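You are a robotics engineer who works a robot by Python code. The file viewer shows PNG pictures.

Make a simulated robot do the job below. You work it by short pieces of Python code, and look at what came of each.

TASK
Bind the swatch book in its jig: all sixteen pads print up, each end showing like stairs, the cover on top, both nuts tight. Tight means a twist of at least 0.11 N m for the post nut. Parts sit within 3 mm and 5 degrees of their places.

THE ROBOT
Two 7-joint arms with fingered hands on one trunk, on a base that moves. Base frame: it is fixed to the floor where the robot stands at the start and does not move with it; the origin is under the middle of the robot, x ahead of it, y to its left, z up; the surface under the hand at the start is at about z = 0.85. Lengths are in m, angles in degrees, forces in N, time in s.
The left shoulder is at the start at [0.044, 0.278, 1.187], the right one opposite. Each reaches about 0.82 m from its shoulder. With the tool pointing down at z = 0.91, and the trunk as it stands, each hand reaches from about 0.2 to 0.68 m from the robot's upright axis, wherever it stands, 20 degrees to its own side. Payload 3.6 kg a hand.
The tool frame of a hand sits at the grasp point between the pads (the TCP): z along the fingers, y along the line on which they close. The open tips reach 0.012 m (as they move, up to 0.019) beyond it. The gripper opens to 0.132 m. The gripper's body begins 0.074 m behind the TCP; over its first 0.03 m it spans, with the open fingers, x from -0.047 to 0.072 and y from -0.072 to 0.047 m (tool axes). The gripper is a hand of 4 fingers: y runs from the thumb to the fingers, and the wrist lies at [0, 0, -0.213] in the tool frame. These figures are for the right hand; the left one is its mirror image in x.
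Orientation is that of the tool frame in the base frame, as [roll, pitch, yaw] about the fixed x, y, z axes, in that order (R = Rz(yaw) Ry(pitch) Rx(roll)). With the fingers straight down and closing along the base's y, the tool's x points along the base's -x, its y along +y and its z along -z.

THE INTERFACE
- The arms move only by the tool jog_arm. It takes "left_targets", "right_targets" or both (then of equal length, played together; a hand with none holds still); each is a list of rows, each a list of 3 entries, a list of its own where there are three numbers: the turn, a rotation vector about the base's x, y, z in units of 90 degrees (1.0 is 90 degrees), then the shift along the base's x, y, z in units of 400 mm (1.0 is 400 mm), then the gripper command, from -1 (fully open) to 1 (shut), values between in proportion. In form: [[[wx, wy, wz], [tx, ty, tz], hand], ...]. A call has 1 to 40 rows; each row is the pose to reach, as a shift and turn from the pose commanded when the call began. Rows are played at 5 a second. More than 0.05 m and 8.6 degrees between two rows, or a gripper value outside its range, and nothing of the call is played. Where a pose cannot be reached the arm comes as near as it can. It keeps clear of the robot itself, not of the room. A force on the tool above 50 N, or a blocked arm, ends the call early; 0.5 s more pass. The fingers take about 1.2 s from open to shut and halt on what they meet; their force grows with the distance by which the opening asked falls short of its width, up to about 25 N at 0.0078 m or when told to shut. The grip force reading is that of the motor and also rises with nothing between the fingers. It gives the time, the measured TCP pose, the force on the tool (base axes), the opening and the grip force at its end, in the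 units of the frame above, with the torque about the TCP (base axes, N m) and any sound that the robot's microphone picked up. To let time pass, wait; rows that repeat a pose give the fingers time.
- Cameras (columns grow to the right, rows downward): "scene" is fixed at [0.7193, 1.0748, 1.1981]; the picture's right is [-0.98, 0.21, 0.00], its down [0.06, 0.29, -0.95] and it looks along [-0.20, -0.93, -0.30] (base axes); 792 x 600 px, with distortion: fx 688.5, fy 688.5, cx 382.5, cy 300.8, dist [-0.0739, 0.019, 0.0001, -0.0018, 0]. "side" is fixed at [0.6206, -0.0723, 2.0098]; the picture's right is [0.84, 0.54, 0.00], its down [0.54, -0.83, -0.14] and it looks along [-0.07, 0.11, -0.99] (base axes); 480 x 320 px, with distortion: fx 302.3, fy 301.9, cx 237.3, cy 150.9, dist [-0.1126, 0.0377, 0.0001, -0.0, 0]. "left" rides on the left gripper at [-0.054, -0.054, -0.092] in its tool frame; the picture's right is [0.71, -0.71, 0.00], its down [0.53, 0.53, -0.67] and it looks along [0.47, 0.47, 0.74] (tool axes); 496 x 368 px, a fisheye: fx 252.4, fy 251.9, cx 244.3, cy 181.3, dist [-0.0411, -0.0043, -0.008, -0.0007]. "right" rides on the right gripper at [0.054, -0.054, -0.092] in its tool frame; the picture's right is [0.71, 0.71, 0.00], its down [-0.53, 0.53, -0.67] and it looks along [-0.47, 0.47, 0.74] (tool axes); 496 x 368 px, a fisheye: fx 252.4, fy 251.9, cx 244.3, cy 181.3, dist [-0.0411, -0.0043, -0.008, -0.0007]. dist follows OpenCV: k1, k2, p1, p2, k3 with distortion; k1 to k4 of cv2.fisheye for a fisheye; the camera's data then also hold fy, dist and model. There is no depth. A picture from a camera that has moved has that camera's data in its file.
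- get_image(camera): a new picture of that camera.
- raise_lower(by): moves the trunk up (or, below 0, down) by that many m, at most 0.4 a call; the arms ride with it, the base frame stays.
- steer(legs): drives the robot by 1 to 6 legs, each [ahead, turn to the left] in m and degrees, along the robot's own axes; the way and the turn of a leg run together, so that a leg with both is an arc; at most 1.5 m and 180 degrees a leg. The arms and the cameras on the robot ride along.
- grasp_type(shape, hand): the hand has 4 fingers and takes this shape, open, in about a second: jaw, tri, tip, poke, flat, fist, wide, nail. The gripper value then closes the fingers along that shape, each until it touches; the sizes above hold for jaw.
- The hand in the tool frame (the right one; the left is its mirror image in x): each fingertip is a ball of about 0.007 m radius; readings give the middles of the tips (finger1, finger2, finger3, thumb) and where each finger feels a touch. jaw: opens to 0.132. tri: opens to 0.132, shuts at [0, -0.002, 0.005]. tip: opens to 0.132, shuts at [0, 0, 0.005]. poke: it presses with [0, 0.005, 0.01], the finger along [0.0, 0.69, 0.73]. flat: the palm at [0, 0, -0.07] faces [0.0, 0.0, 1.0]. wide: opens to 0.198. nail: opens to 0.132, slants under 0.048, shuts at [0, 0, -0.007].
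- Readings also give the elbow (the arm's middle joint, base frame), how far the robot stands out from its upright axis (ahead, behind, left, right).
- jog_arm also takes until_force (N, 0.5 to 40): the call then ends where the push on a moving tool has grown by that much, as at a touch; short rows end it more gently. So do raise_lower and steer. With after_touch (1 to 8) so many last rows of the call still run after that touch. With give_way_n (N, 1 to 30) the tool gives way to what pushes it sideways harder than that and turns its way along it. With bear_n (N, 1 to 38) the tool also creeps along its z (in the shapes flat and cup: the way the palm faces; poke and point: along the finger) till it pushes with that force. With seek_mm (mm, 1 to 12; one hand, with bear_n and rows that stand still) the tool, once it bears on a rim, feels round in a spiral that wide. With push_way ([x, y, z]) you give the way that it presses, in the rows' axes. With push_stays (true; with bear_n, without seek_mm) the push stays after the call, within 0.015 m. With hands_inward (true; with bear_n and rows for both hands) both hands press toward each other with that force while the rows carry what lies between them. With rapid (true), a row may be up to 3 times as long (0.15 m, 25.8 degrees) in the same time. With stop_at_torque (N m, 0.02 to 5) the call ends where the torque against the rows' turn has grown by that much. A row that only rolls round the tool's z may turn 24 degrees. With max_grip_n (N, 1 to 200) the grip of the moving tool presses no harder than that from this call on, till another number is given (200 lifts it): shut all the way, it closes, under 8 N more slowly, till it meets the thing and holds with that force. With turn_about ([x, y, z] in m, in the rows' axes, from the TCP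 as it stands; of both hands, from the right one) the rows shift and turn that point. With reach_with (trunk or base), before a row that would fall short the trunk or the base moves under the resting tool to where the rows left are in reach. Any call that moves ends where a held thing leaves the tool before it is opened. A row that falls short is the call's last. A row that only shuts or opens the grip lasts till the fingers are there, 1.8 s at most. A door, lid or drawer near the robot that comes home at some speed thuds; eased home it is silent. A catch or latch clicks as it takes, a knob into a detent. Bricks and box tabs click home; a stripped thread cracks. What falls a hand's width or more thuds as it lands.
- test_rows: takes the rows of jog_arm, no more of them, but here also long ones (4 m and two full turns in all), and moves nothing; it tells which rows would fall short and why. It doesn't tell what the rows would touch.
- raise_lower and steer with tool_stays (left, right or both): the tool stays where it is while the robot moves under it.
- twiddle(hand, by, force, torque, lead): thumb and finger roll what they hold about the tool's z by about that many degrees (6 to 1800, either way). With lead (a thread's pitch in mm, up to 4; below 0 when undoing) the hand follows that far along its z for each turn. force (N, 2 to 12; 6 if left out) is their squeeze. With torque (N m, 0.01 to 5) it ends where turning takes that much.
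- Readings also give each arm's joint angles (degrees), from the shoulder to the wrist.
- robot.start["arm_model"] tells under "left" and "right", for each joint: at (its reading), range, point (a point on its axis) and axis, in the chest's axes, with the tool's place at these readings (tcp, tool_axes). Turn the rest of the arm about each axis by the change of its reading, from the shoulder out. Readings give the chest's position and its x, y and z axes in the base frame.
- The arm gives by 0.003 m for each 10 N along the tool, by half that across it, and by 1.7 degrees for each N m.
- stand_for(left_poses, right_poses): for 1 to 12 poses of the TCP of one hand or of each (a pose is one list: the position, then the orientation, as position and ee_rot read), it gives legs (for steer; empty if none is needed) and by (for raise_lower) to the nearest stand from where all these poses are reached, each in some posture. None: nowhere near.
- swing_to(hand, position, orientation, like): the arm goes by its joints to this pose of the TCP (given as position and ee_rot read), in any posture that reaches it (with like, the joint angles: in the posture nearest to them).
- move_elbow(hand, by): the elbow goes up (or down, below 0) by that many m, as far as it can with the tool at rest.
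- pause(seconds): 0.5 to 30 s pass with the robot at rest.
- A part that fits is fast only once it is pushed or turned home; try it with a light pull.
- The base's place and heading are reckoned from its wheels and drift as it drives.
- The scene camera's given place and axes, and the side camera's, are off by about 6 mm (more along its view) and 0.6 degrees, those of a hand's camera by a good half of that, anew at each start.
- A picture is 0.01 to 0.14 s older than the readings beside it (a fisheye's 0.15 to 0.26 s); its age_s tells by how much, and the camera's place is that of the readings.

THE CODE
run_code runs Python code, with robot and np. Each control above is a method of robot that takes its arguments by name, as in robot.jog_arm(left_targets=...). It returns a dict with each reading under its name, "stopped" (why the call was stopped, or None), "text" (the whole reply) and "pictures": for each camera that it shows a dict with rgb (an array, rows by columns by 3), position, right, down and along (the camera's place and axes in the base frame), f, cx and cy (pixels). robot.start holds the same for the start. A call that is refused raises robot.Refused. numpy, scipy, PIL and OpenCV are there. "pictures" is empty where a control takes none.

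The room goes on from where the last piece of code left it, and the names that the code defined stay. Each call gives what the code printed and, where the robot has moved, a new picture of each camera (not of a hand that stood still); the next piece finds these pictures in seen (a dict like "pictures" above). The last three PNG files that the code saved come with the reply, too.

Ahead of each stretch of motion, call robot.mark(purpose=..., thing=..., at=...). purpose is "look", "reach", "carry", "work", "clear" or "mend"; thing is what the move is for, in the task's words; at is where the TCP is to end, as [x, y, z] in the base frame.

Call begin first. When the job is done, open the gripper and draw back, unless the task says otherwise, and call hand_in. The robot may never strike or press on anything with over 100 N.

Request:
begin()

```text
The code runs in /workdir/runs/start0.
clock: 0.0
left_position: [0.4145, 0.2959, 1.089]
left_ee_rot: [180.0, -0.1, -180.0]
left_force: [0.4, -0.2, 0.6]
left_wrist_torque: [0.01, 0.01, -0.03]
left_grip_width: 0.1318
left_gripper_force: 0.1
left_shape: jaw
left_fingertips: [[-0.0725, -0.0002, 0.0054], [-0.0002, 0.073, 0.0049], [0.0729, 0.0001, 0.0052], [-0.0006, -0.0737, 0.005]]
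left_joint angles: [74.2, 70.6, -47.3, 111.2, -79.0, 106.1, -31.3]
left_elbow: [0.2473, 0.5156, 1.2183]
right_position: [0.4106, -0.0841, 1.0627]
right_ee_rot: [180.0, 0.0, -179.9]
right_force: [0.4, -1.1, 0.2]
right_wrist_torque: [0.03, 0.04, 0.03]
right_grip_width: 0.1321
right_gripper_force: 0.0
right_shape: jaw
right_fingertips: [[0.0718, -0.0002, 0.0044], [0.0001, 0.0717, 0.0043], [-0.0725, 0.0004, 0.0058], [0.0004, -0.0728, 0.0052]]
right_joint angles: [84.5, 35.8, -55.0, 102.4, 92.9, -106.3, -6.7]
right_elbow: [0.3489, -0.3561, 1.1945]
trunk travel left (down, up): [-0.45, 0.226]
robot x, y, heading: [0.0031, -0.0003, 0.1]
stands out: [0.495, 0.261, 0.586, 0.417]
chest position: [0.0053, -0.0002, 1.1724]
chest axes: [[0.9998, 0.0, -0.0218], [0.0, 1.0, 0.0], [0.0218, 0.0, 0.9998]]
at 0 s; pictures: scene, right, left, side
```

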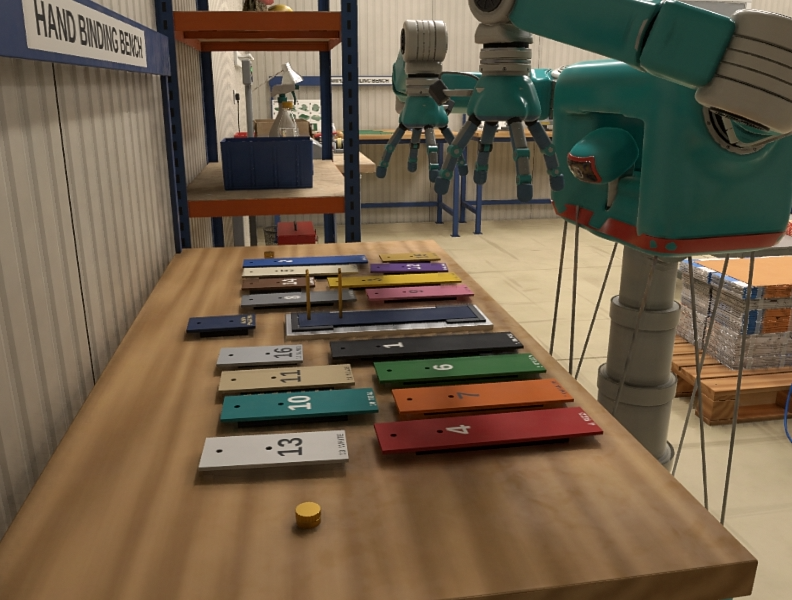

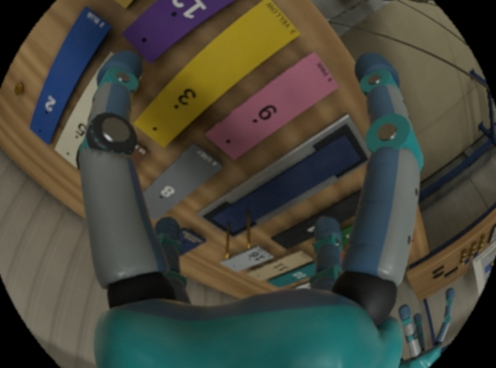

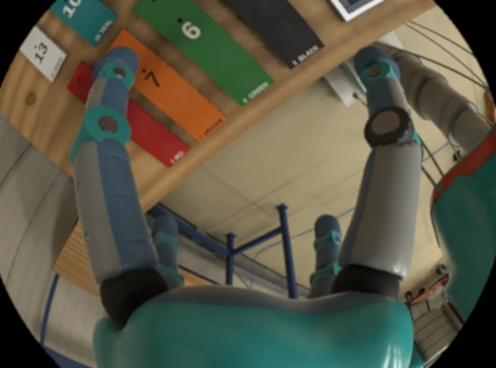

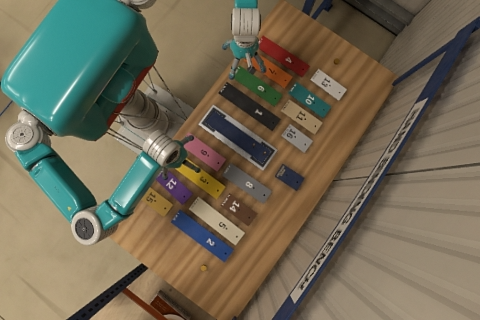

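```python
import cv2, os
from PIL import Image
S=robot.start
print(S.keys())
for k,v in S['pictures'].items():
    print(k,{kk:(vv if kk!='rgb' else vv.shape) for kk,vv in v.items()})
print(S['text'])
print(S['arm_model'])
def crop(rgb,x0,y0,x1,y1,s,name):
    im=Image.fromarray(rgb[y0:y1,x0:x1]).resize(((x1-x0)*s,(y1-y0)*s),Image.BICUBIC)
    im.save(name)
crop(S['pictures']['scene']['rgb'],170,230,620,550,3,'a.png')
crop(S['pictures']['side']['rgb'],110,0,400,320,4,'b.png')
crop(S['pictures']['scene']['rgb'],170,240,510,360,5,'c.png')
```

```text
dict_keys(['stopped', 'text', 'clock', 'left_position', 'left_ee_rot', 'left_force', 'left_wrist_torque', 'left_grip_width', 'left_gripper_force', 'left_shape', 'left_fingertips', 'left_joint angles', 'left_elbow', 'right_position', 'right_ee_rot', 'right_force', 'right_wrist_torque', 'right_grip_width', 'right_gripper_force', 'right_shape', 'right_fingertips', 'right_joint angles', 'right_elbow', 'trunk travel left (down, up)', 'robot x, y, heading', 'stands out', 'chest position', 'chest axes', 'pictures', 'arm_model'])
scene {'position': array([0.7193, 1.0748, 1.1981]), 'right': array([-0.9782,  0.2075,  0.    ]), 'down': array([ 0.0615,  0.2901, -0.955 ]), 'along': array([-0.1982, -0.9342, -0.2966]), 'f': 688.5, 'cx': 382.5, 'cy': 300.8, 'fy': 688.5, 'dist': array([-0.0739,  0.019 ,  0.0001, -0.0018,  0.    ]), 'model': 'radial', 'age_s': 0.11, 'rgb': (600, 792, 3)}
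right {'position': array([ 0.3559, -0.1387,  1.1552]), 'right': array([-0.7079,  0.7063, -0.0014]), 'down': array([0.5248, 0.5274, 0.6681]), 'along': array([ 0.4726,  0.4723, -0.744 ]), 'f': 252.4, 'cx': 244.3, 'cy': 181.3, 'fy': 251.9, 'dist': array([-0.0411, -0.0043, -0.008 , -0.0007]), 'model': 'fisheye', 'age_s': 0.219, 'rgb': (368, 496, 3)}
left {'position': array([0.4683, 0.2428, 1.1813]), 'right': array([-0.7062, -0.708 ,  0.0013]), 'down': array([-0.5256,  0.5255,  0.669 ]), 'along': array([-0.4743,  0.4717, -0.7434]), 'f': 252.4, 'cx': 244.3, 'cy': 181.3, 'fy': 251.9, 'dist': array([-0.0411, -0.0043, -0.008 , -0.0007]), 'model': 'fisheye', 'age_s': 0.18, 'rgb': (368, 496, 3)}
side {'position': array([ 0.6206, -0.0723,  2.0098]), 'right': array([0.8399, 0.5427, 0.    ]), 'down': array([ 0.5377, -0.8322, -0.135 ]), 'along': array([-0.0733,  0.1134, -0.9908]), 'f': 302.3, 'cx': 237.3, 'cy': 150.9, 'fy': 301.9, 'dist': array([-1.126e-01,  3.770e-02,  1.000e-04, -0.000e+00,  0.000e+00]), 'model': 'radial', 'age_s': 0.09, 'rgb': (320, 480, 3)}
clock: 0.0
left_position: [0.4145, 0.2959, 1.089]
left_ee_rot: [180.0, -0.1, -180.0]
left_force: [0.4, -0.2, 0.6]
left_wrist_torque: [0.01, 0.01, -0.03]
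left_grip_width: 0.1318
left_gripper_force: 0.1
left_shape: jaw
left_fingertips: [[-0.0725, -0.0002, 0.0054], [-0.0002, 0.073, 0.0049], [0.0729, 0.0001, 0.0052], [-0.0006, -0.0737, 0.005]]
left_joint angles: [74.2, 70.6, -47.3, 111.2, -79.0, 106.1, -31.3]
left_elbow: [0.2473, 0.5156, 1.2183]
right_position: [0.4106, -0.0841, 1.0627]
right_ee_rot: [180.0, 0.0, -179.9]
right_force: [0.4, -1.1, 0.2]
right_wrist_torque: [0.03, 0.04, 0.03]
right_grip_width: 0.1321
right_gripper_force: 0.0
right_shape: jaw
right_fingertips: [[0.0718, -0.0002, 0.0044], [0.0001, 0.0717, 0.0043], [-0.0725, 0.0004, 0.0058], [0.0004, -0.0728, 0.0052]]
right_joint angles: [84.5, 35.8, -55.0, 102.4, 92.9, -106.3, -6.7]
right_elbow: [0.3489, -0.3561, 1.1945]
trunk travel left (down, up): [-0.45, 0.226]
robot x, y, heading: [0.0031, -0.0003, 0.1]
stands out: [0.495, 0.261, 0.586, 0.417]
chest position: [0.0053, -0.0002, 1.1724]
chest axes: [[0.9998, 0.0, -0.0218], [0.0, 1.0, 0.0], [0.0218, 0.0, 0.9998]]
{'left': {'at': [74.21, 70.61, -47.27, 111.2, -78.99, 106.12, -31.34], 'range': [[-66.0, 170.0], [-23.0, 147.0], [-147.0, 147.0], [2.0, 144.0], [-164.0, 164.0], [-115.0, 115.0], [-172.0, 172.0]], 'point': [[0.0189, 0.2145, 0.0015], [0.0382, 0.2782, 0.0155], [0.0919, 0.3545, 0.0233], [0.239, 0.5161, 0.0514], [0.308, 0.4567, 0.0838], [0.4047, 0.2961, 0.1403], [0.4059, 0.2961, 0.0853]], 'axis': [[0.0003, -0.9553, -0.2956], [0.2712, -0.2844, 0.9195], [-0.5733, -0.8151, -0.083], [0.3253, -0.1335, -0.9361], [-0.4937, 0.8203, -0.2886], [0.8538, 0.5203, 0.0185], [-0.0218, 0.0002, 0.9998]], 'slides': [False, False, False, False, False, False, False], 'tcp': [0.4094, 0.296, -0.0725], 'tool_axes': [[-0.9998, -0.0003, -0.0218], [-0.0003, 1.0, -0.0002], [0.0218, -0.0002, -0.9998]]}, 'right': {'at': [84.45, 35.82, -55.03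, 102.44, 92.9, -106.32, -6.7], 'range': [[-66.0, 170.0], [-23.0, 147.0], [-147.0, 147.0], [2.0, 144.0], [-164.0, 164.0], [-115.0, 115.0], [-172.0, 172.0]], 'point': [[0.0189, -0.2146, 0.0015], [0.0389, -0.2773, 0.0188], [0.1271, -0.3084, 0.0196], [0.3423, -0.3546, 0.0298], [0.3809, -0.2706, 0.0579], [0.4015, -0.0839, 0.1134], [0.4027, -0.0839, 0.0584]], 'axis': [[-0.0003, -0.9553, 0.2955], [-0.0958, -0.2941, -0.951], [0.9431, -0.3324, 0.0078], [-0.104, -0.2726, 0.9565], [0.1051, 0.9533, 0.2831], [0.993, -0.116, 0.0219], [0.022, -0.0003, -0.9998]], 'slides': [False, False, False, False, False, False, False], 'tcp': [0.4061, -0.0839, -0.0995], 'tool_axes': [[-0.9998, -0.0006, -0.022], [-0.0006, 1.0, -0.0003], [0.022, -0.0003, -0.9998]]}}
at 0 s; pictures: a.png, b.png, c.png
```

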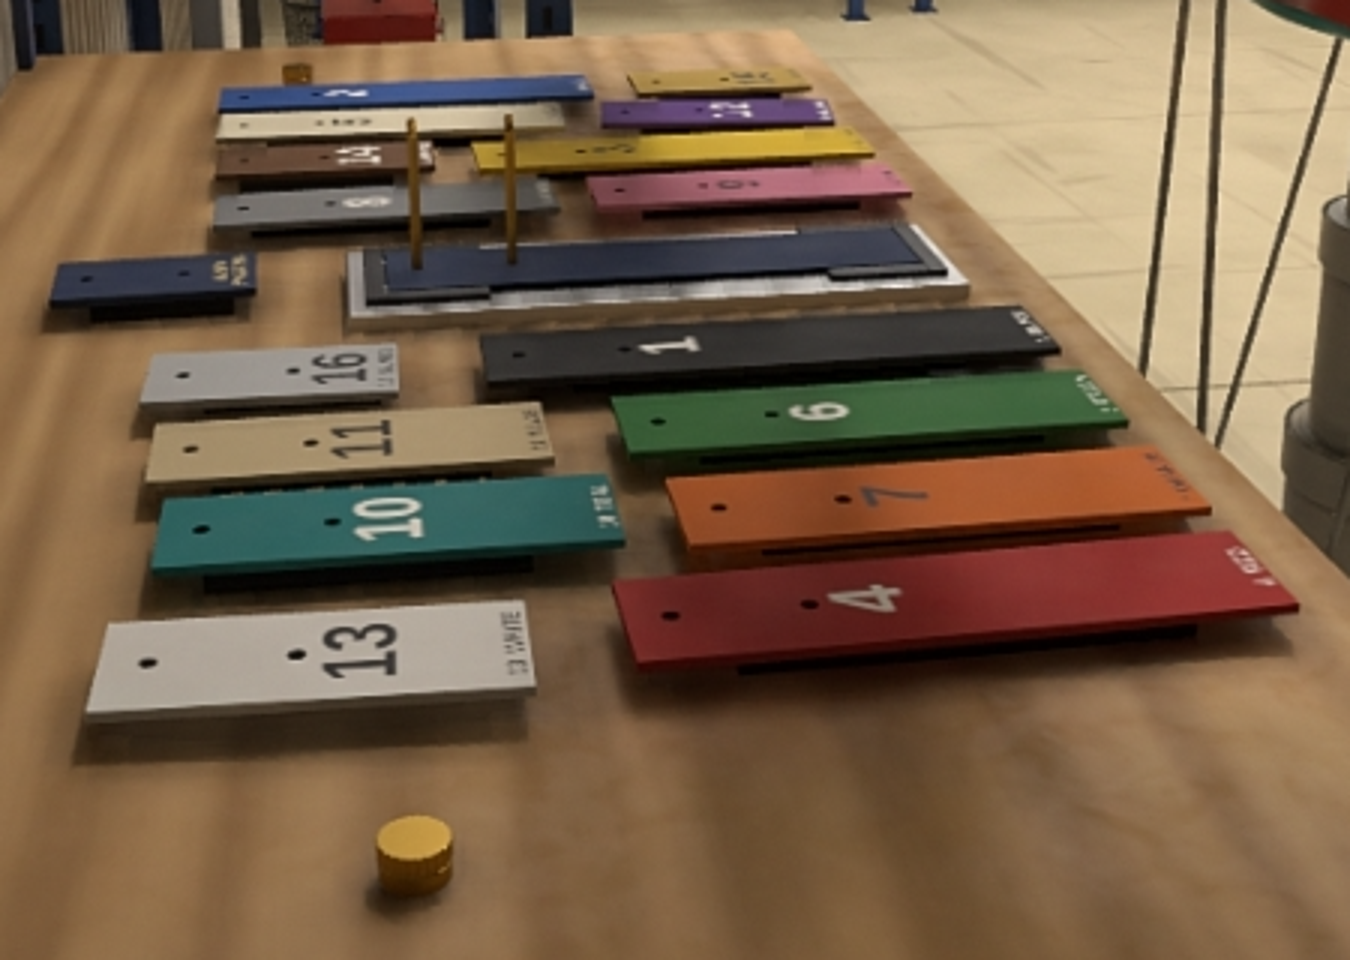

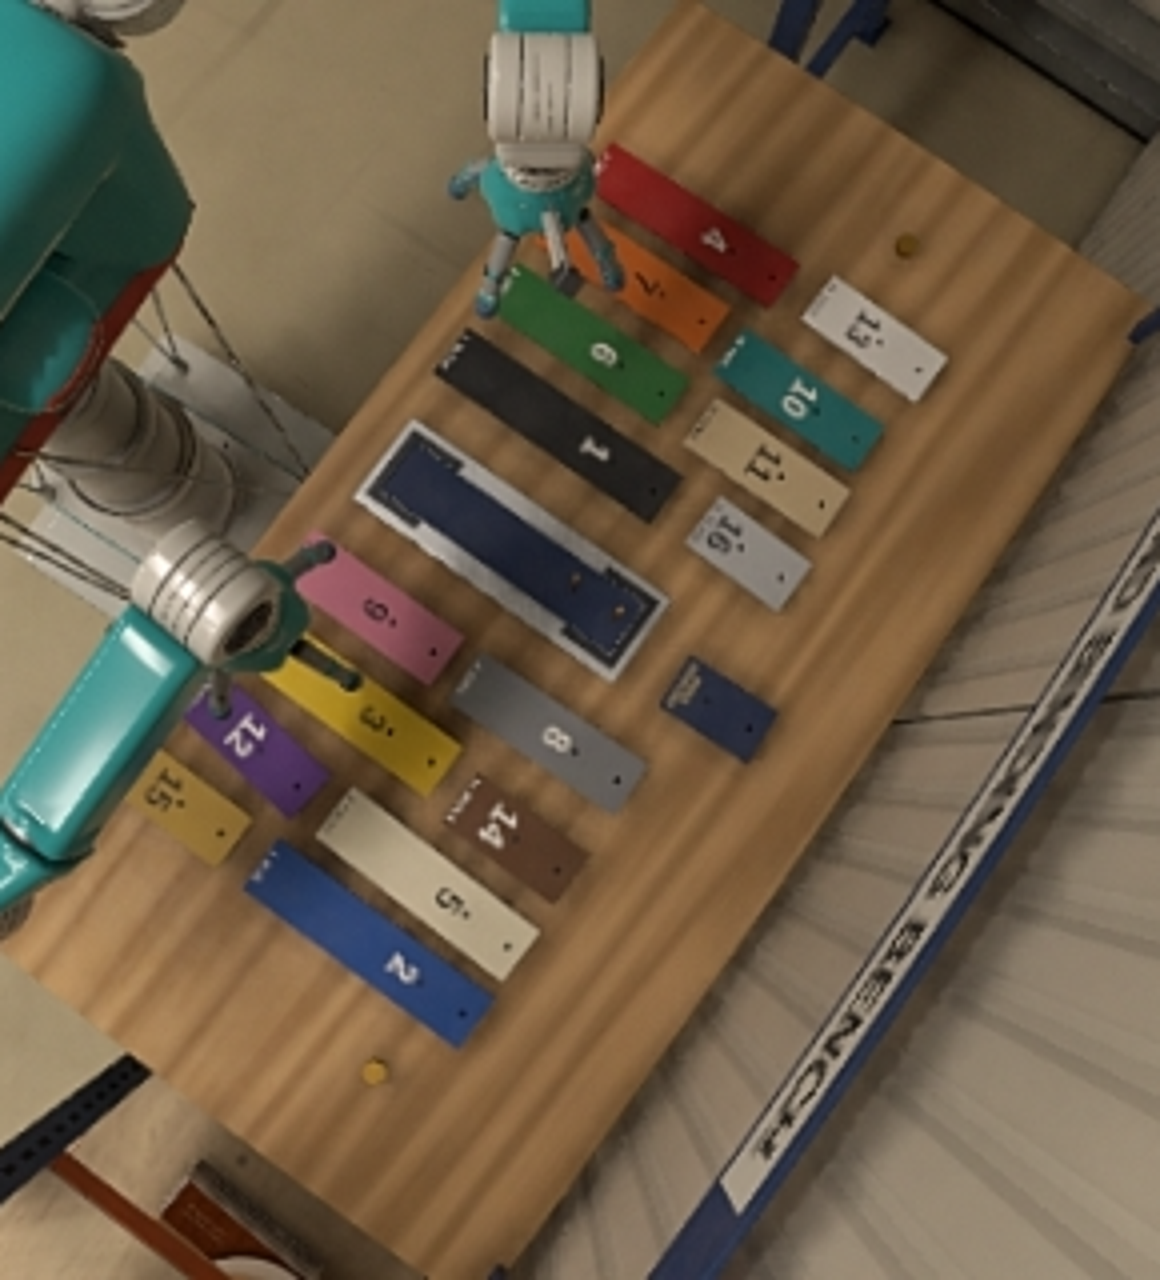

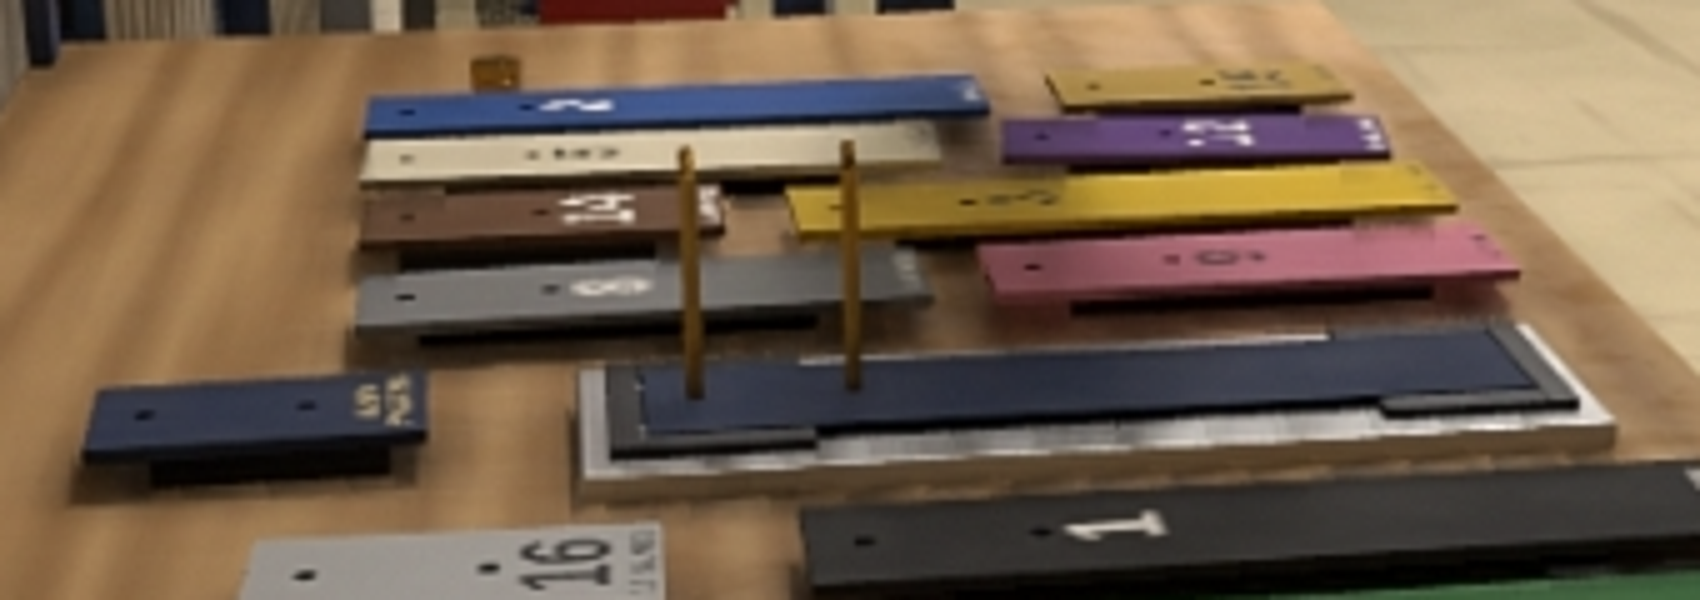

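```python
from scipy.spatial.transform import Rotation as Rot
from scipy.optimize import least_squares
np.set_printoptions(precision=4,suppress=True,linewidth=160)
def camR(c):
    R=np.array([c['right'],c['down'],c['along']],float)
    u,s,vt=np.linalg.svd(R); return u@vt
def proj(c,P):
    P=np.atleast_2d(np.asarray(P,float)); q=(P-np.asarray(c['position']))@camR(c).T
    d=np.asarray(c['dist'])
    if c['model']=='fisheye':
        r=np.hypot(q[:,0],q[:,1]); th=np.arctan2(r,q[:,2])
        td=th*(1+d[0]*th**2+d[1]*th**4+d[2]*th**6+d[3]*th**8)
        x=q[:,0]/np.maximum(r,1e-12)*td; y=q[:,1]/np.maximum(r,1e-12)*td
    else:
        a=q[:,0]/q[:,2]; b=q[:,1]/q[:,2]; r2=a*a+b*b
        k=1+d[0]*r2+d[1]*r2**2+d[4]*r2**3
        x=a*k+2*d[2]*a*b+d[3]*(r2+2*a*a); y=b*k+d[2]*(r2+2*b*b)+2*d[3]*a*b
    return np.stack([c['f']*x+c['cx'],c['fy']*y+c['cy']],1)
def ray(c,uv):
    uv=np.atleast_2d(np.asarray(uv,float)); d=np.asarray(c['dist'],float)
    x=(uv[:,0]-c['cx'])/c['f']; y=(uv[:,1]-c['cy'])/c['fy']
    if c['model']=='fisheye':
        td=np.hypot(x,y); th=td.copy()
        for i in range(30):
            f=th*(1+d[0]*th**2+d[1]*th**4+d[2]*th**6+d[3]*th**8)-td
            df=1+3*d[0]*th**2+5*d[1]*th**4+7*d[2]*th**6+9*d[3]*th**8
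            th=th-f/df
        q=np.stack([np.sin(th)*x/np.maximum(td,1e-12),np.sin(th)*y/np.maximum(td,1e-12),np.cos(th)],1)
    else:
        a=x.copy();b=y.copy()
        for i in range(30):
            r2=a*a+b*b;k=1+d[0]*r2+d[1]*r2**2+d[4]*r2**3
            a,b=(x-(2*d[2]*a*b+d[3]*(r2+2*a*a)))/k,(y-(d[2]*(r2+2*b*b)+2*d[3]*a*b))/k
        q=np.stack([a,b,np.ones_like(a)],1); q/=np.linalg.norm(q,axis=1)[:,None]
    return q@camR(c)
def onz(c,uv,z):
    r=ray(c,uv); p=np.asarray(c['position']); return p+r*((z-p[2])/r[:,2])[:,None]
def tri(obs):
    A=np.zeros((3,3));b=np.zeros(3)
    for c,uv in obs:
        r=ray(c,uv)[0];M=np.eye(3)-np.outer(r,r);A+=M;b+=M@np.asarray(c['position'])
    P=np.linalg.solve(A,b)
    return P,[float(np.linalg.norm(proj(c,P)[0]-uv)) for c,uv in obs]
P0=S['pictures']
def ortho(c,z,x0,x1,y0,y1,res):
    # image: up = +x, left = +y
    xs=np.arange(x1,x0,-res); ys=np.arange(y1,y0,-res)
    X,Y=np.meshgrid(xs,ys,indexing='ij')
    uv=proj(c,np.stack([X.ravel(),Y.ravel(),np.full(X.size,z)],1)).astype(np.float32)
    return cv2.remap(c['rgb'],uv[:,0].reshape(X.shape),uv[:,1].reshape(X.shape),cv2.INTER_CUBIC)
def A(x,y): return np.array([170+(x+.5)/3-.5,230+(y+.5)/3-.5])
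def B(x,y): return np.array([110+(x+.5)/4-.5,(y+.5)/4-.5])
H={13:((148,662),(296,654),(918,369),(878,343)),4:((670,615),(810,604),(772,277),(730,251)),10:((201,529),(332,521),(855,438),(815,412)),
7:((718,507),(843,498),(702,320),(661,293)),11:((190,449),(310,442),(822,504),(781,478)),6:((657,421),(771,413),(661,393),(620,366)),
16:((182,375),(293,370),(781,577),(740,550)),1:((518,355),(626,349),(654,490),(612,463)),17:((86,279),(184,273),(749,728),(706,701)),
8:((243,208),(330,203),(617,779),(574,751)),9:((619,190),(703,186),(433,651),(392,623)),14:((244,160),(325,157),(557,870),(514,841)),
3:((501,155),(581,151),(431,762),(390,733)),5:((244,125),(319,123),(508,945),(466,915)),12:((625,112),(699,109),(297,786),(258,757)),2:((244,97),(316,94),(462,1013),(421,983)),15:((656,82),(724,79),(221,832),(181,804))}
for k in sorted(H):
    h=H[k]
    a,ea=tri([(P0['scene'],A(*h[0])),(P0['side'],B(*h[2]))]); b,eb=tri([(P0['scene'],A(*h[1])),(P0['side'],B(*h[3]))])
    print(k,a,b,np.round(ea+eb,1),np.linalg.norm(a-b).round(4),np.degrees(np.arctan2(*(a-b)[1::-1])).round(1))
print(tri([(P0['scene'],A(411,118)),(P0['side'],B(620,611))]),tri([(P0['scene'],A(508,115)),(P0['side'],B(576,580))]))
print(tri([(P0['scene'],A(414,838)),(P0['side'],B(907,244))]),tri([(P0['scene'],A(297,66)),(P0['side'],B(374,1071))]))
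Image.fromarray(ortho(P0['side'],0.865,0.25,0.9,-0.5,0.65,0.0008)).save('a.png')
Image.fromarray(ortho(P0['scene'],0.865,0.25,0.9,-0.5,0.65,0.0008)).save('b.png')
Image.fromarray(ortho(P0['right'],0.865,0.25,0.9,-0.5,0.65,0.0008)).save('c.png')
```

```text
1 [0.5929 0.2283 0.8673] [0.5443 0.229  0.8666] [1.  0.3 1.  0.3] 0.0486 -0.9
2 [ 0.7022 -0.2857  0.865 ] [ 0.655  -0.2834  0.8651] [1.4 0.8 1.6 0.9] 0.0472 -2.9
3 [ 0.5533 -0.1072  0.8649] [ 0.5054 -0.1055  0.865 ] [0.3 0.2 0.6 0.3] 0.0479 -2.1
4 [0.579  0.4789 0.8692] [0.53   0.4794 0.8683] [3.2 0.8 4.  1. ] 0.049 -0.6
5 [ 0.7041 -0.2102  0.8653] [ 0.6568 -0.2084  0.8644] [1.4 0.7 1.2 0.6] 0.0474 -2.3
6 [0.5481 0.3148 0.8678] [0.4999 0.3161 0.8678] [1.8 0.6 2.1 0.7] 0.0482 -1.6
7 [0.5434 0.401  0.8689] [0.4949 0.4026 0.8687] [2.6 0.7 3.2 0.9] 0.0485 -1.8
8 [ 0.7083 -0.0258  0.8662] [ 0.6606 -0.0256  0.866 ] [0.7 0.3 0.5 0.2] 0.0477 -0.3
9 [ 0.4982 -0.0185  0.8656] [ 0.4502 -0.0173  0.8653] [0.2 0.1 0.  0. ] 0.0481 -1.5
10 [0.7319 0.381  0.8687] [0.685  0.3822 0.868 ] [1.6 0.4 1.4 0.4] 0.0469 -1.4
11 [0.7368 0.3059 0.8682] [0.6897 0.3064 0.8673] [0.3 0.1 0.3 0.1] 0.047 -0.6
12 [ 0.4595 -0.1951  0.8642] [ 0.412  -0.1926  0.8641] [0.4 0.2 0.9 0.5] 0.0476 -3.0
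13 [0.7494 0.4774 0.8699] [0.7026 0.479  0.8685] [1.8 0.4 2.2 0.5] 0.0468 -1.9
14 [ 0.7058 -0.1275  0.8653] [ 0.6578 -0.1267  0.8645] [1.1 0.5 1.  0.5] 0.048 -1.0
15 [ 0.4228 -0.2704  0.8644] [ 0.3755 -0.2697  0.8642] [0.6 0.3 0.8 0.4] 0.0473 -0.8
16 [0.7399 0.2225 0.8673] [0.6926 0.2237 0.8663] [0.2 0.1 0.  0. ] 0.0473 -1.4
17 [0.7878 0.0821 0.8672] [0.7402 0.0818 0.8669] [0.9 0.3 0.7 0.3] 0.0477 0.3
(array([0.6259, 0.098 , 0.944 ]), [0.3004184989676115, 0.1229883901152126]) (array([0.5782, 0.1004, 0.9436]), [0.11601446976169352, 0.04774881447503732])
(array([0.6759, 0.5879, 0.8687]), [3.370136967170617, 0.6776156748422045]) (array([ 0.6628, -0.375 ,  0.8637]), [1.4476734456352651, 0.8296271304316594])
at 0 s; pictures: a.png, b.png, c.png
```

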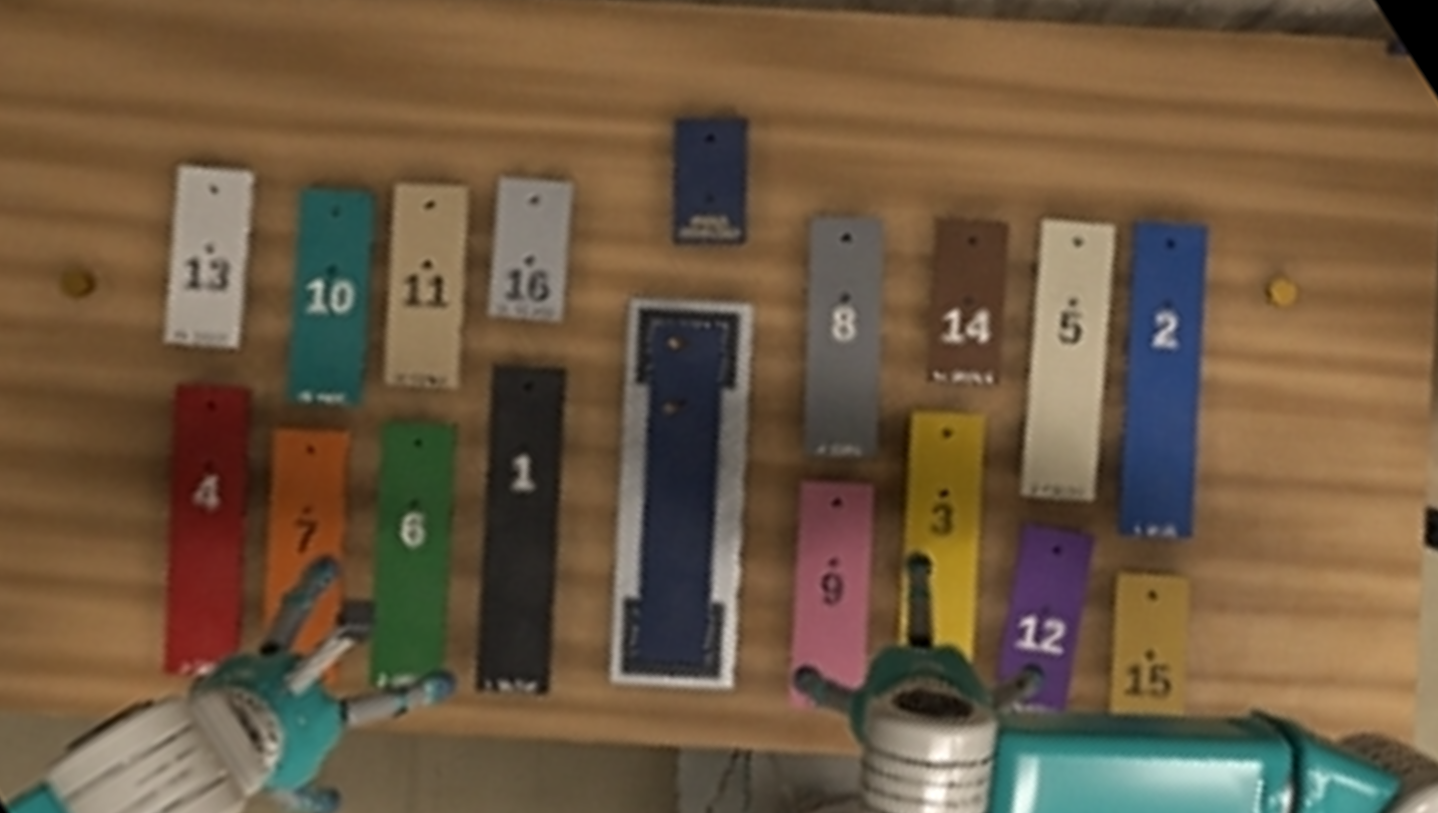

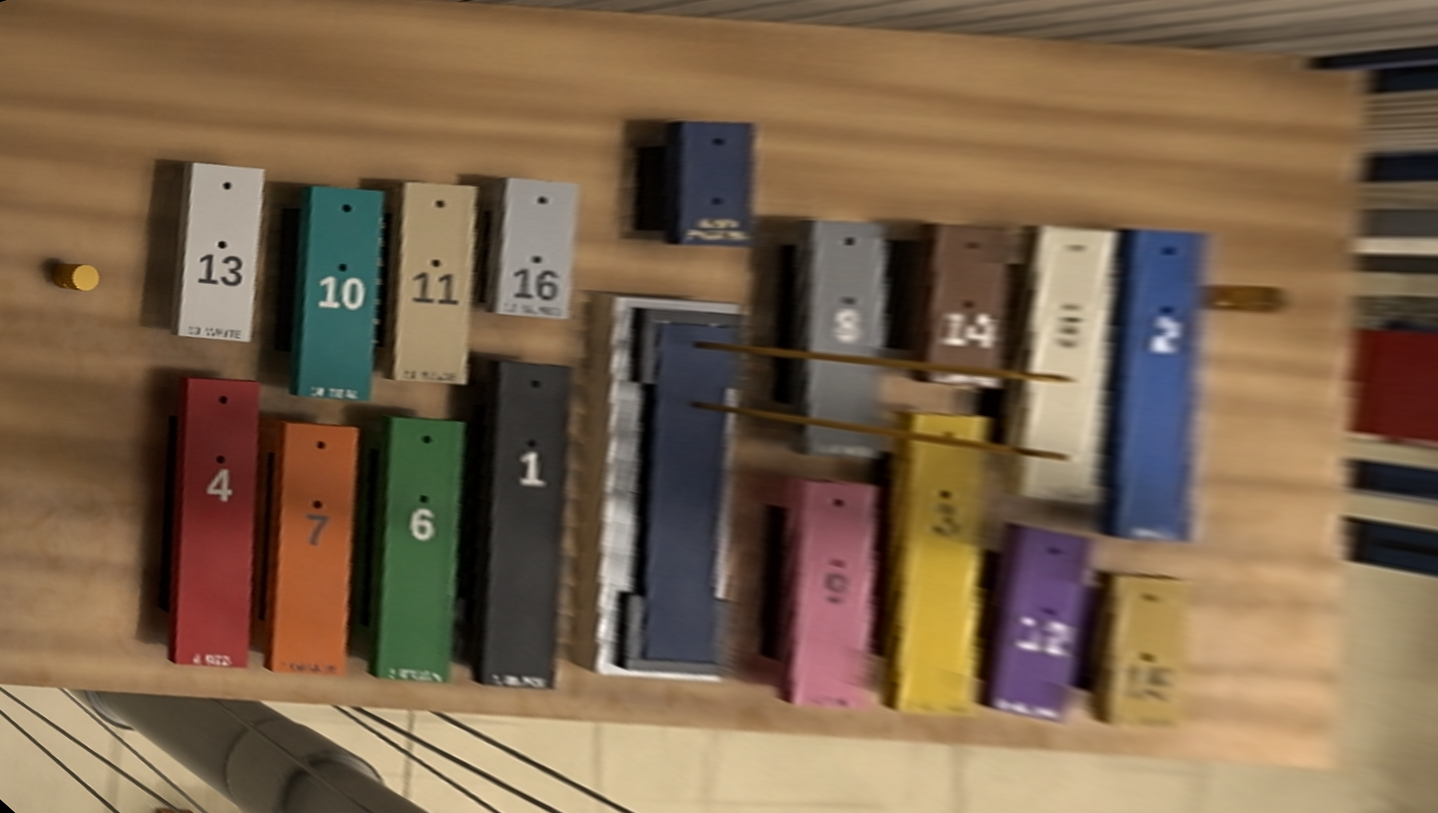

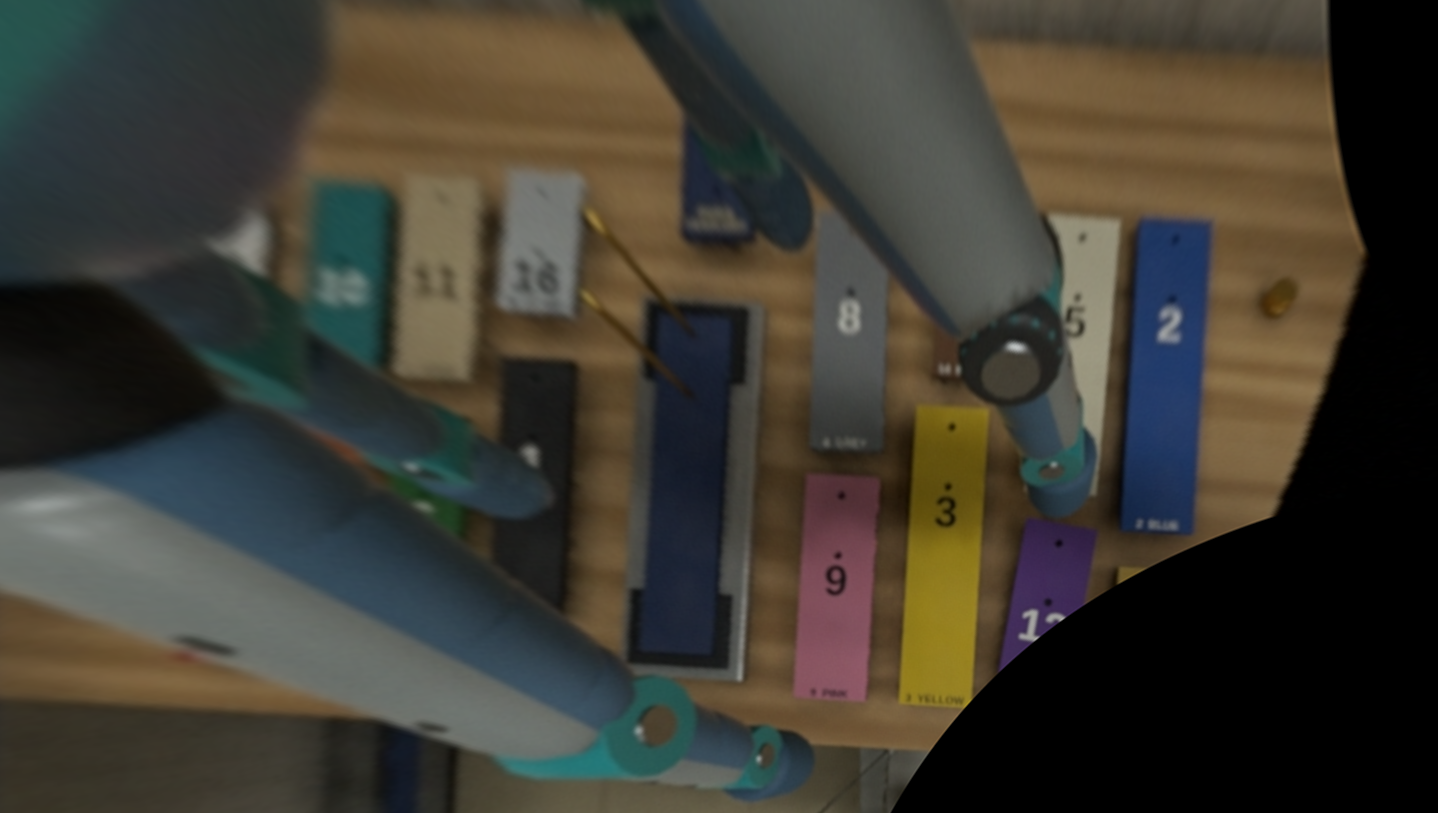

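```python
crop(P0['scene']['rgb'],360,0,600,220,5,'a.png')
crop(P0['side']['rgb'],90,40,250,200,7,'b.png')
im1=Image.fromarray(P0['right']['rgb'][200:280,200:280]).resize((800,800),Image.BICUBIC)
im2=Image.fromarray(P0['scene']['rgb'][255:335,285:365]).resize((800,800),Image.BICUBIC)
im=Image.new('RGB',(1600,800));im.paste(im1,(0,0));im.paste(im2,(800,0));im.save('c.png')
print([m for m in dir(robot) if not m.startswith('_')])
```

```text
['Refused', 'start']
at 0 s; pictures: a.png, b.png, c.png
```

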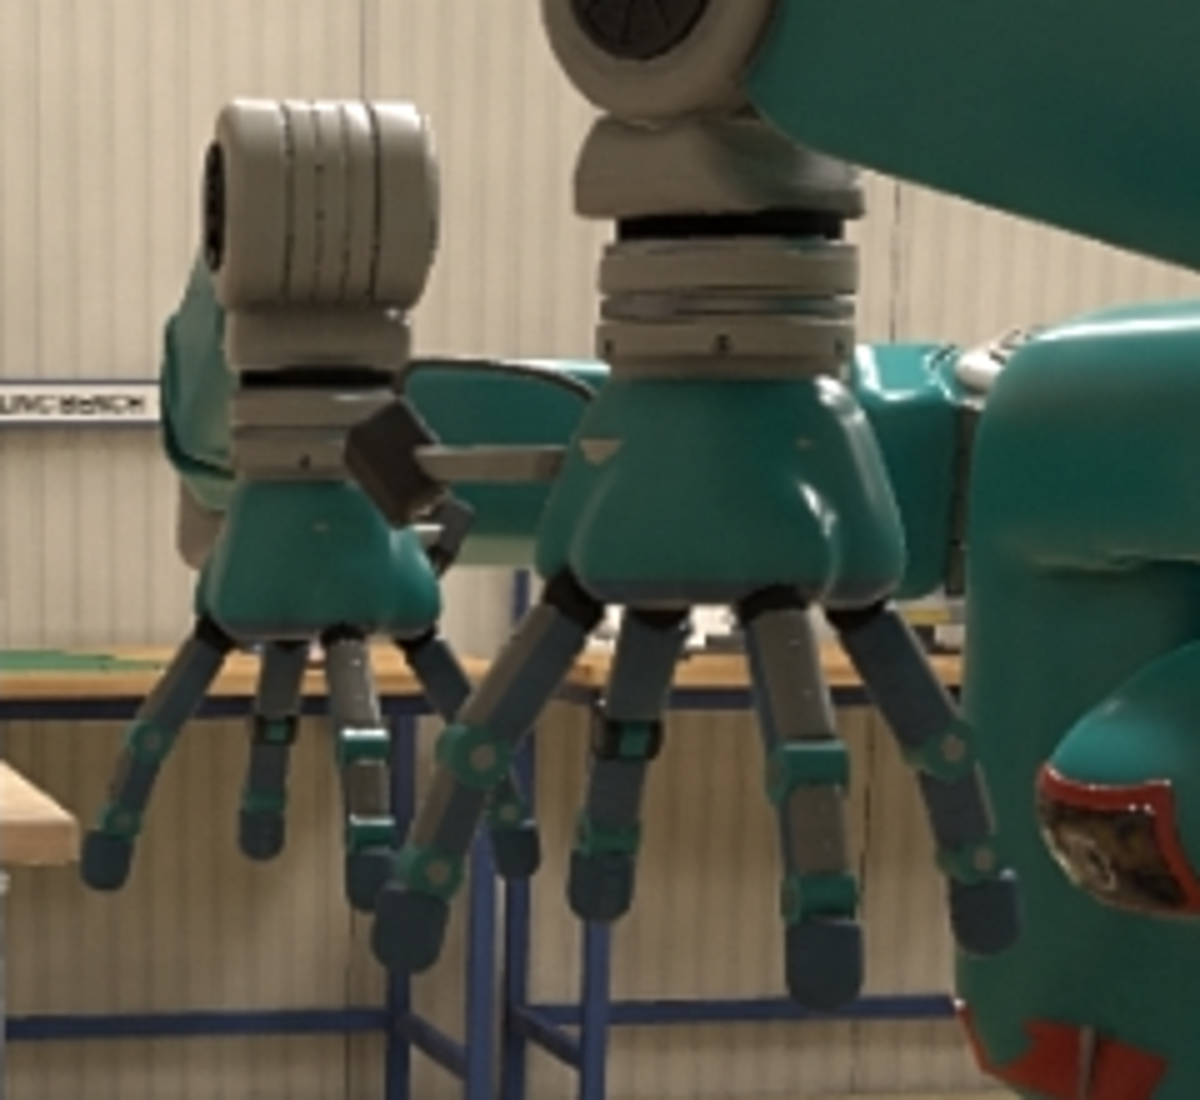

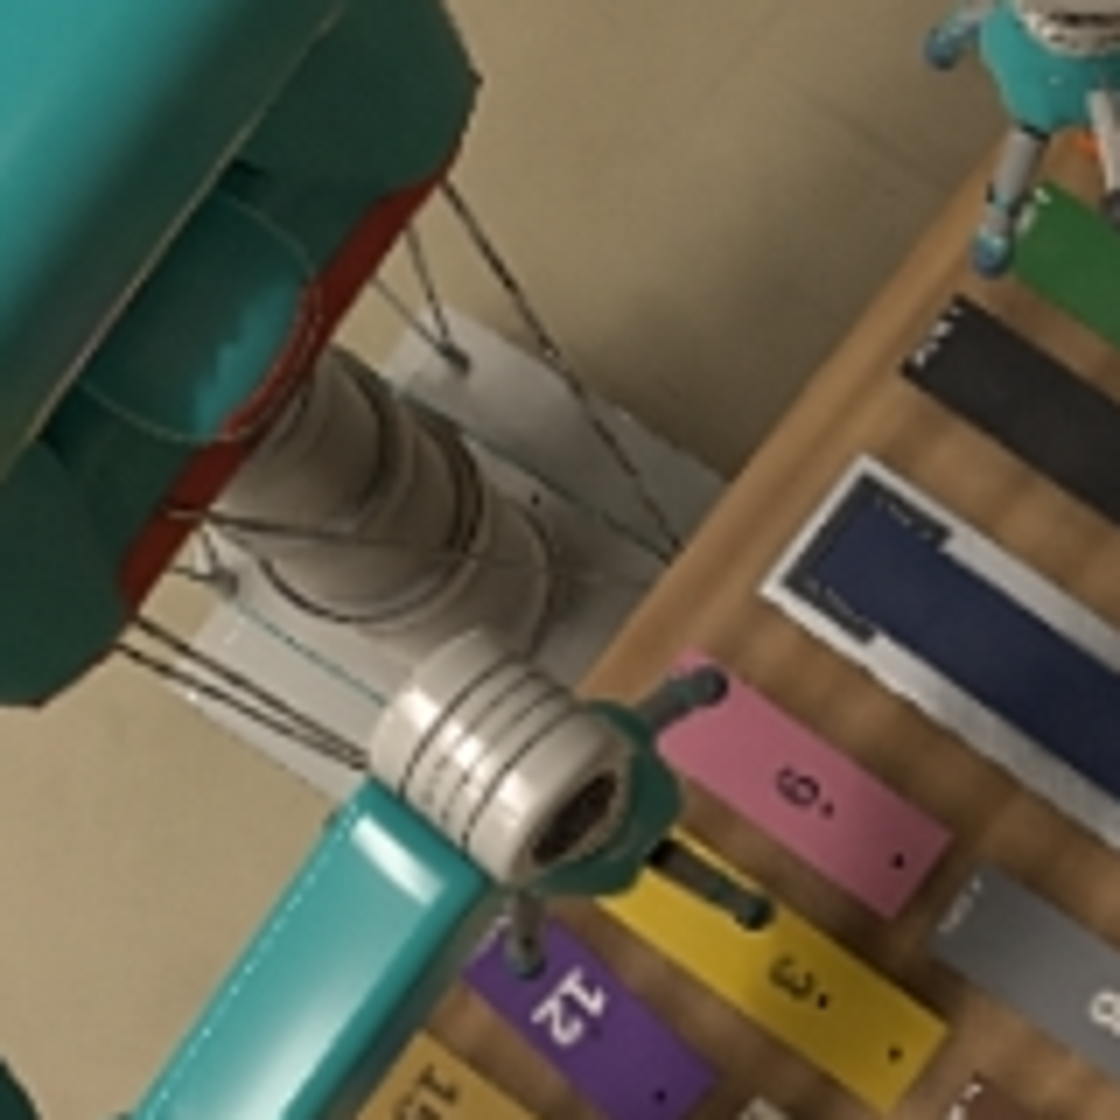

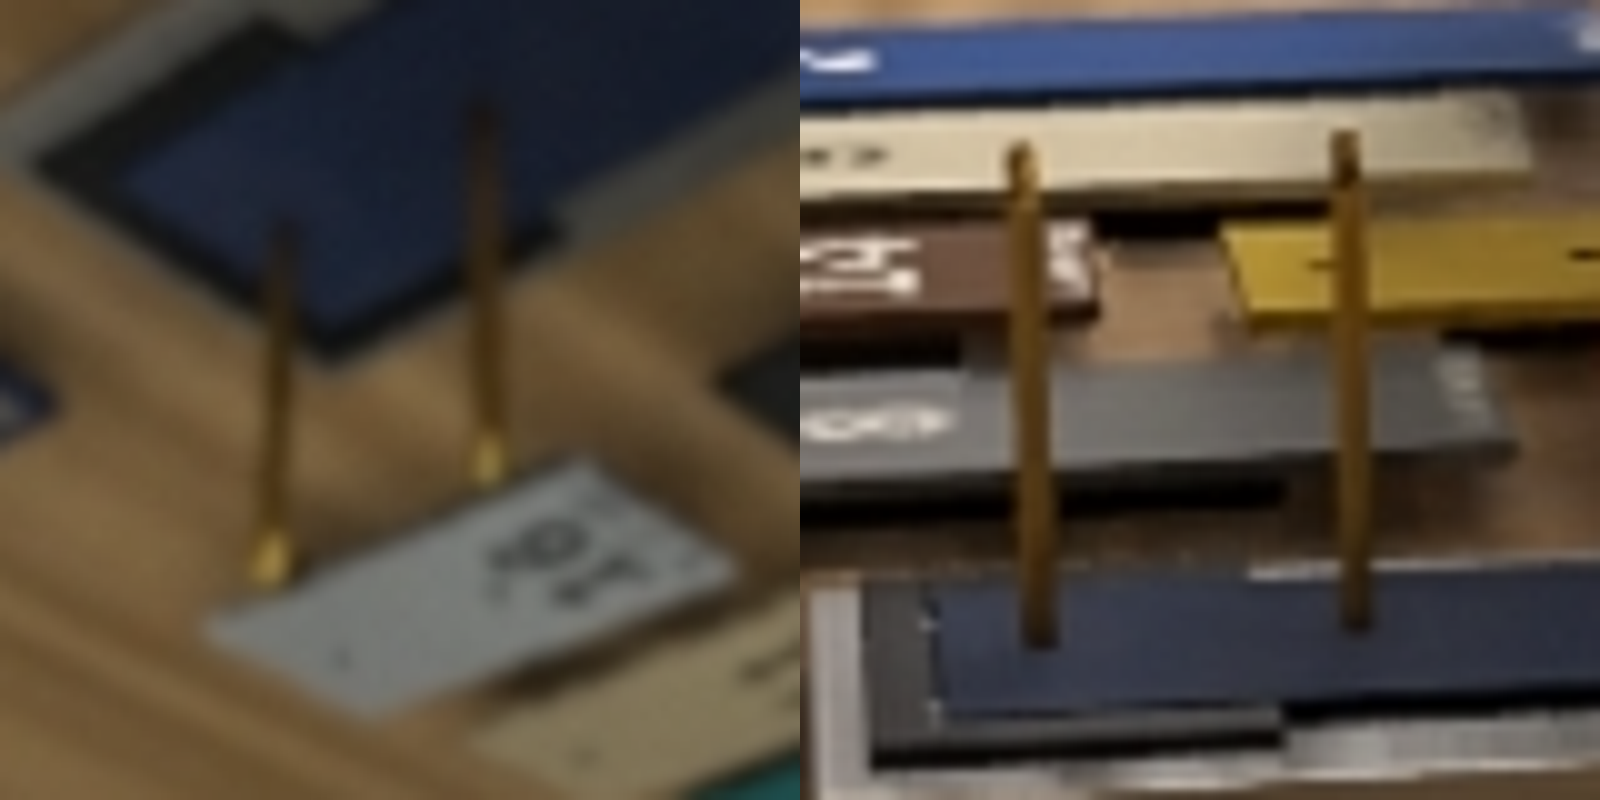

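```python
def Rz(d): return Rot.from_euler('z',d,degrees=True).as_matrix()
def Rd(yaw): return Rot.from_euler('xyz',[180,0,yaw],degrees=True).as_matrix()
def Rof(e): return Rot.from_euler('xyz',e,degrees=True).as_matrix()
cur=S
def row(hand,p,R,g,ref=None):
    ref=ref or cur
    w=Rot.from_matrix(R@Rof(ref[hand+'_ee_rot']).T).as_rotvec()/(np.pi/2)
    t=(np.asarray(p)-np.asarray(ref[hand+'_position']))/0.4
    return [[float(a) for a in w],[float(a) for a in t],float(g)]
rough={}
for k in sorted(H):
    h=H[k]
    a,ea=tri([(P0['scene'],A(*h[0])),(P0['side'],B(*h[2]))]); b,eb=tri([(P0['scene'],A(*h[1])),(P0['side'],B(*h[3]))])
    rough[k]=a*0.25+b*0.75
Lp=[list(rough[k][:2])+[0.875,180,0,-135] for k in (1,4,10,13,17)]+[[0.59,0.1,0.875,180,0,-135],[0.59,0.1,0.98,180,0,-135],[0.676,0.588,0.855,180,0,180]]
Rp=[list(rough[k][:2])+[0.875,180,0,135] for k in (2,3,8,9,12,15)]+[[0.59,0.1,0.875,180,0,135],[0.59,0.1,0.98,180,0,135]]
r=robot.stand_for(left_poses=[[float(x) for x in p] for p in Lp],right_poses=[[float(x) for x in p] for p in Rp]);print(r['text'] if isinstance(r,dict) and 'text' in r else r)
for dx in (0.10,0.13,0.16):
    for hand,PP in (('left',Lp),('right',Rp)):
        rows=[row(hand,np.array(p[:3])-[dx,0,0],Rd(p[5]),-0.4) for p in PP]
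        r=robot.test_rows(**{hand+'_targets':rows});print(dx,hand,r['text'])
# body: rods at table height
print(onz(P0['side'],[[90+440/7,40+180/7],[90+160/7,40+510/7],[90+130/7,40+620/7]],0.98))
print(onz(P0['side'],[[90+590/7,40+690/7],[90+725/7,40+480/7]],0.85))
```

```text
legs: [[0.0, 33.7], [0.2704, 0.0], [0.0, -48.7]]
by: 0.0
0.1 left left hand would fall short: row 4, 5, 8 (row 4: the arm is stretched; short by 0.018 m and 0.0 degrees; the last pose is in reach with the trunk moved by -0.15 m; with reach_with the robot looks for a place from which the rows are in reach)
left fingertips at the last pose, as now bent (base frame): [[0.648, 0.588, 0.852], [0.575, 0.661, 0.852], [0.502, 0.588, 0.852], [0.575, 0.515, 0.852]]
0.1 right right hand would fall short: row 7, 8 (row 7: the arm would meet the robot's body; short by 0.007 m and 0.0 degrees; no clear posture reaches the last pose from here; it does with the base 0.1 m ahead and 0.0 to the left; it does with the tool turned by [15.0, 0.0, 0.0] degrees about the base axes; with reach_with the robot looks for a place from which the rows are in reach)
right fingertips at the last pose, as now bent (base frame): [[0.438, 0.151, 0.976], [0.54, 0.151, 0.976], [0.54, 0.049, 0.976], [0.437, 0.049, 0.976]]
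0.13 left left hand would fall short: row 5 (row 5: the arm is stretched; short by 0.032 m and 0.0 degrees; another posture of the arm reaches the last pose; with reach_with the robot looks for a place from which the rows are in reach)
left fingertips at the last pose, as now bent (base frame): [[0.618, 0.588, 0.852], [0.545, 0.661, 0.852], [0.472, 0.588, 0.852], [0.545, 0.515, 0.852]]
0.13 right every row is in reach
right fingertips at the last pose, as now bent (base frame): [[0.408, 0.151, 0.976], [0.51, 0.151, 0.976], [0.51, 0.049, 0.976], [0.407, 0.049, 0.976]]
0.16 left every row is in reach
left fingertips at the last pose, as now bent (base frame): [[0.588, 0.588, 0.852], [0.515, 0.661, 0.852], [0.442, 0.588, 0.852], [0.515, 0.515, 0.852]]
0.16 right right hand would fall short: row 6, 7 (row 6: joint 4, 6 at its end (1 is at the shoulder); short by 0.058 m and 0.0 degrees; another posture of the arm reaches the last pose; with reach_with the robot looks for a place from which the rows are in reach)
right fingertips at the last pose, as now bent (base frame): [[0.378, 0.151, 0.976], [0.48, 0.151, 0.976], [0.48, 0.049, 0.976], [0.377, 0.049, 0.976]]
[[ 0.116   0.142   0.98  ]
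 [ 0.0965 -0.0803  0.98  ]
 [ 0.1175 -0.135   0.98  ]]
[[ 0.3012 -0.0324  0.85  ]
 [ 0.2971  0.1088  0.85  ]]
at 0 s; pictures: scene, side
```

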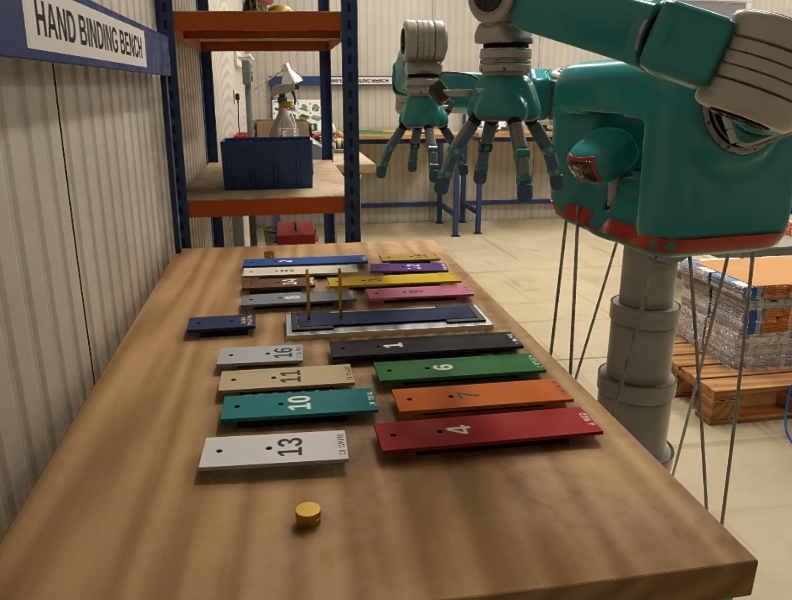

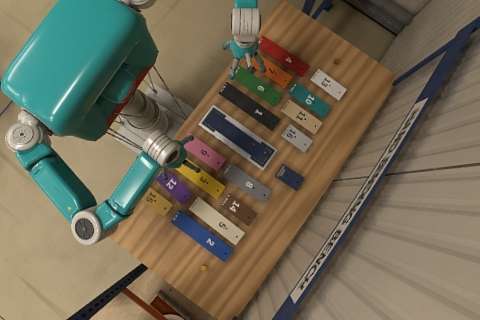

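```python
crop(P0['scene']['rgb'],520,190,792,600,3,'a.png')
crop(P0['left']['rgb'],0,0,496,368,3,'b.png')
crop(P0['right']['rgb'],0,0,496,368,3,'c.png')
```

```text
at 0 s; pictures: a.png, b.png, c.png
```

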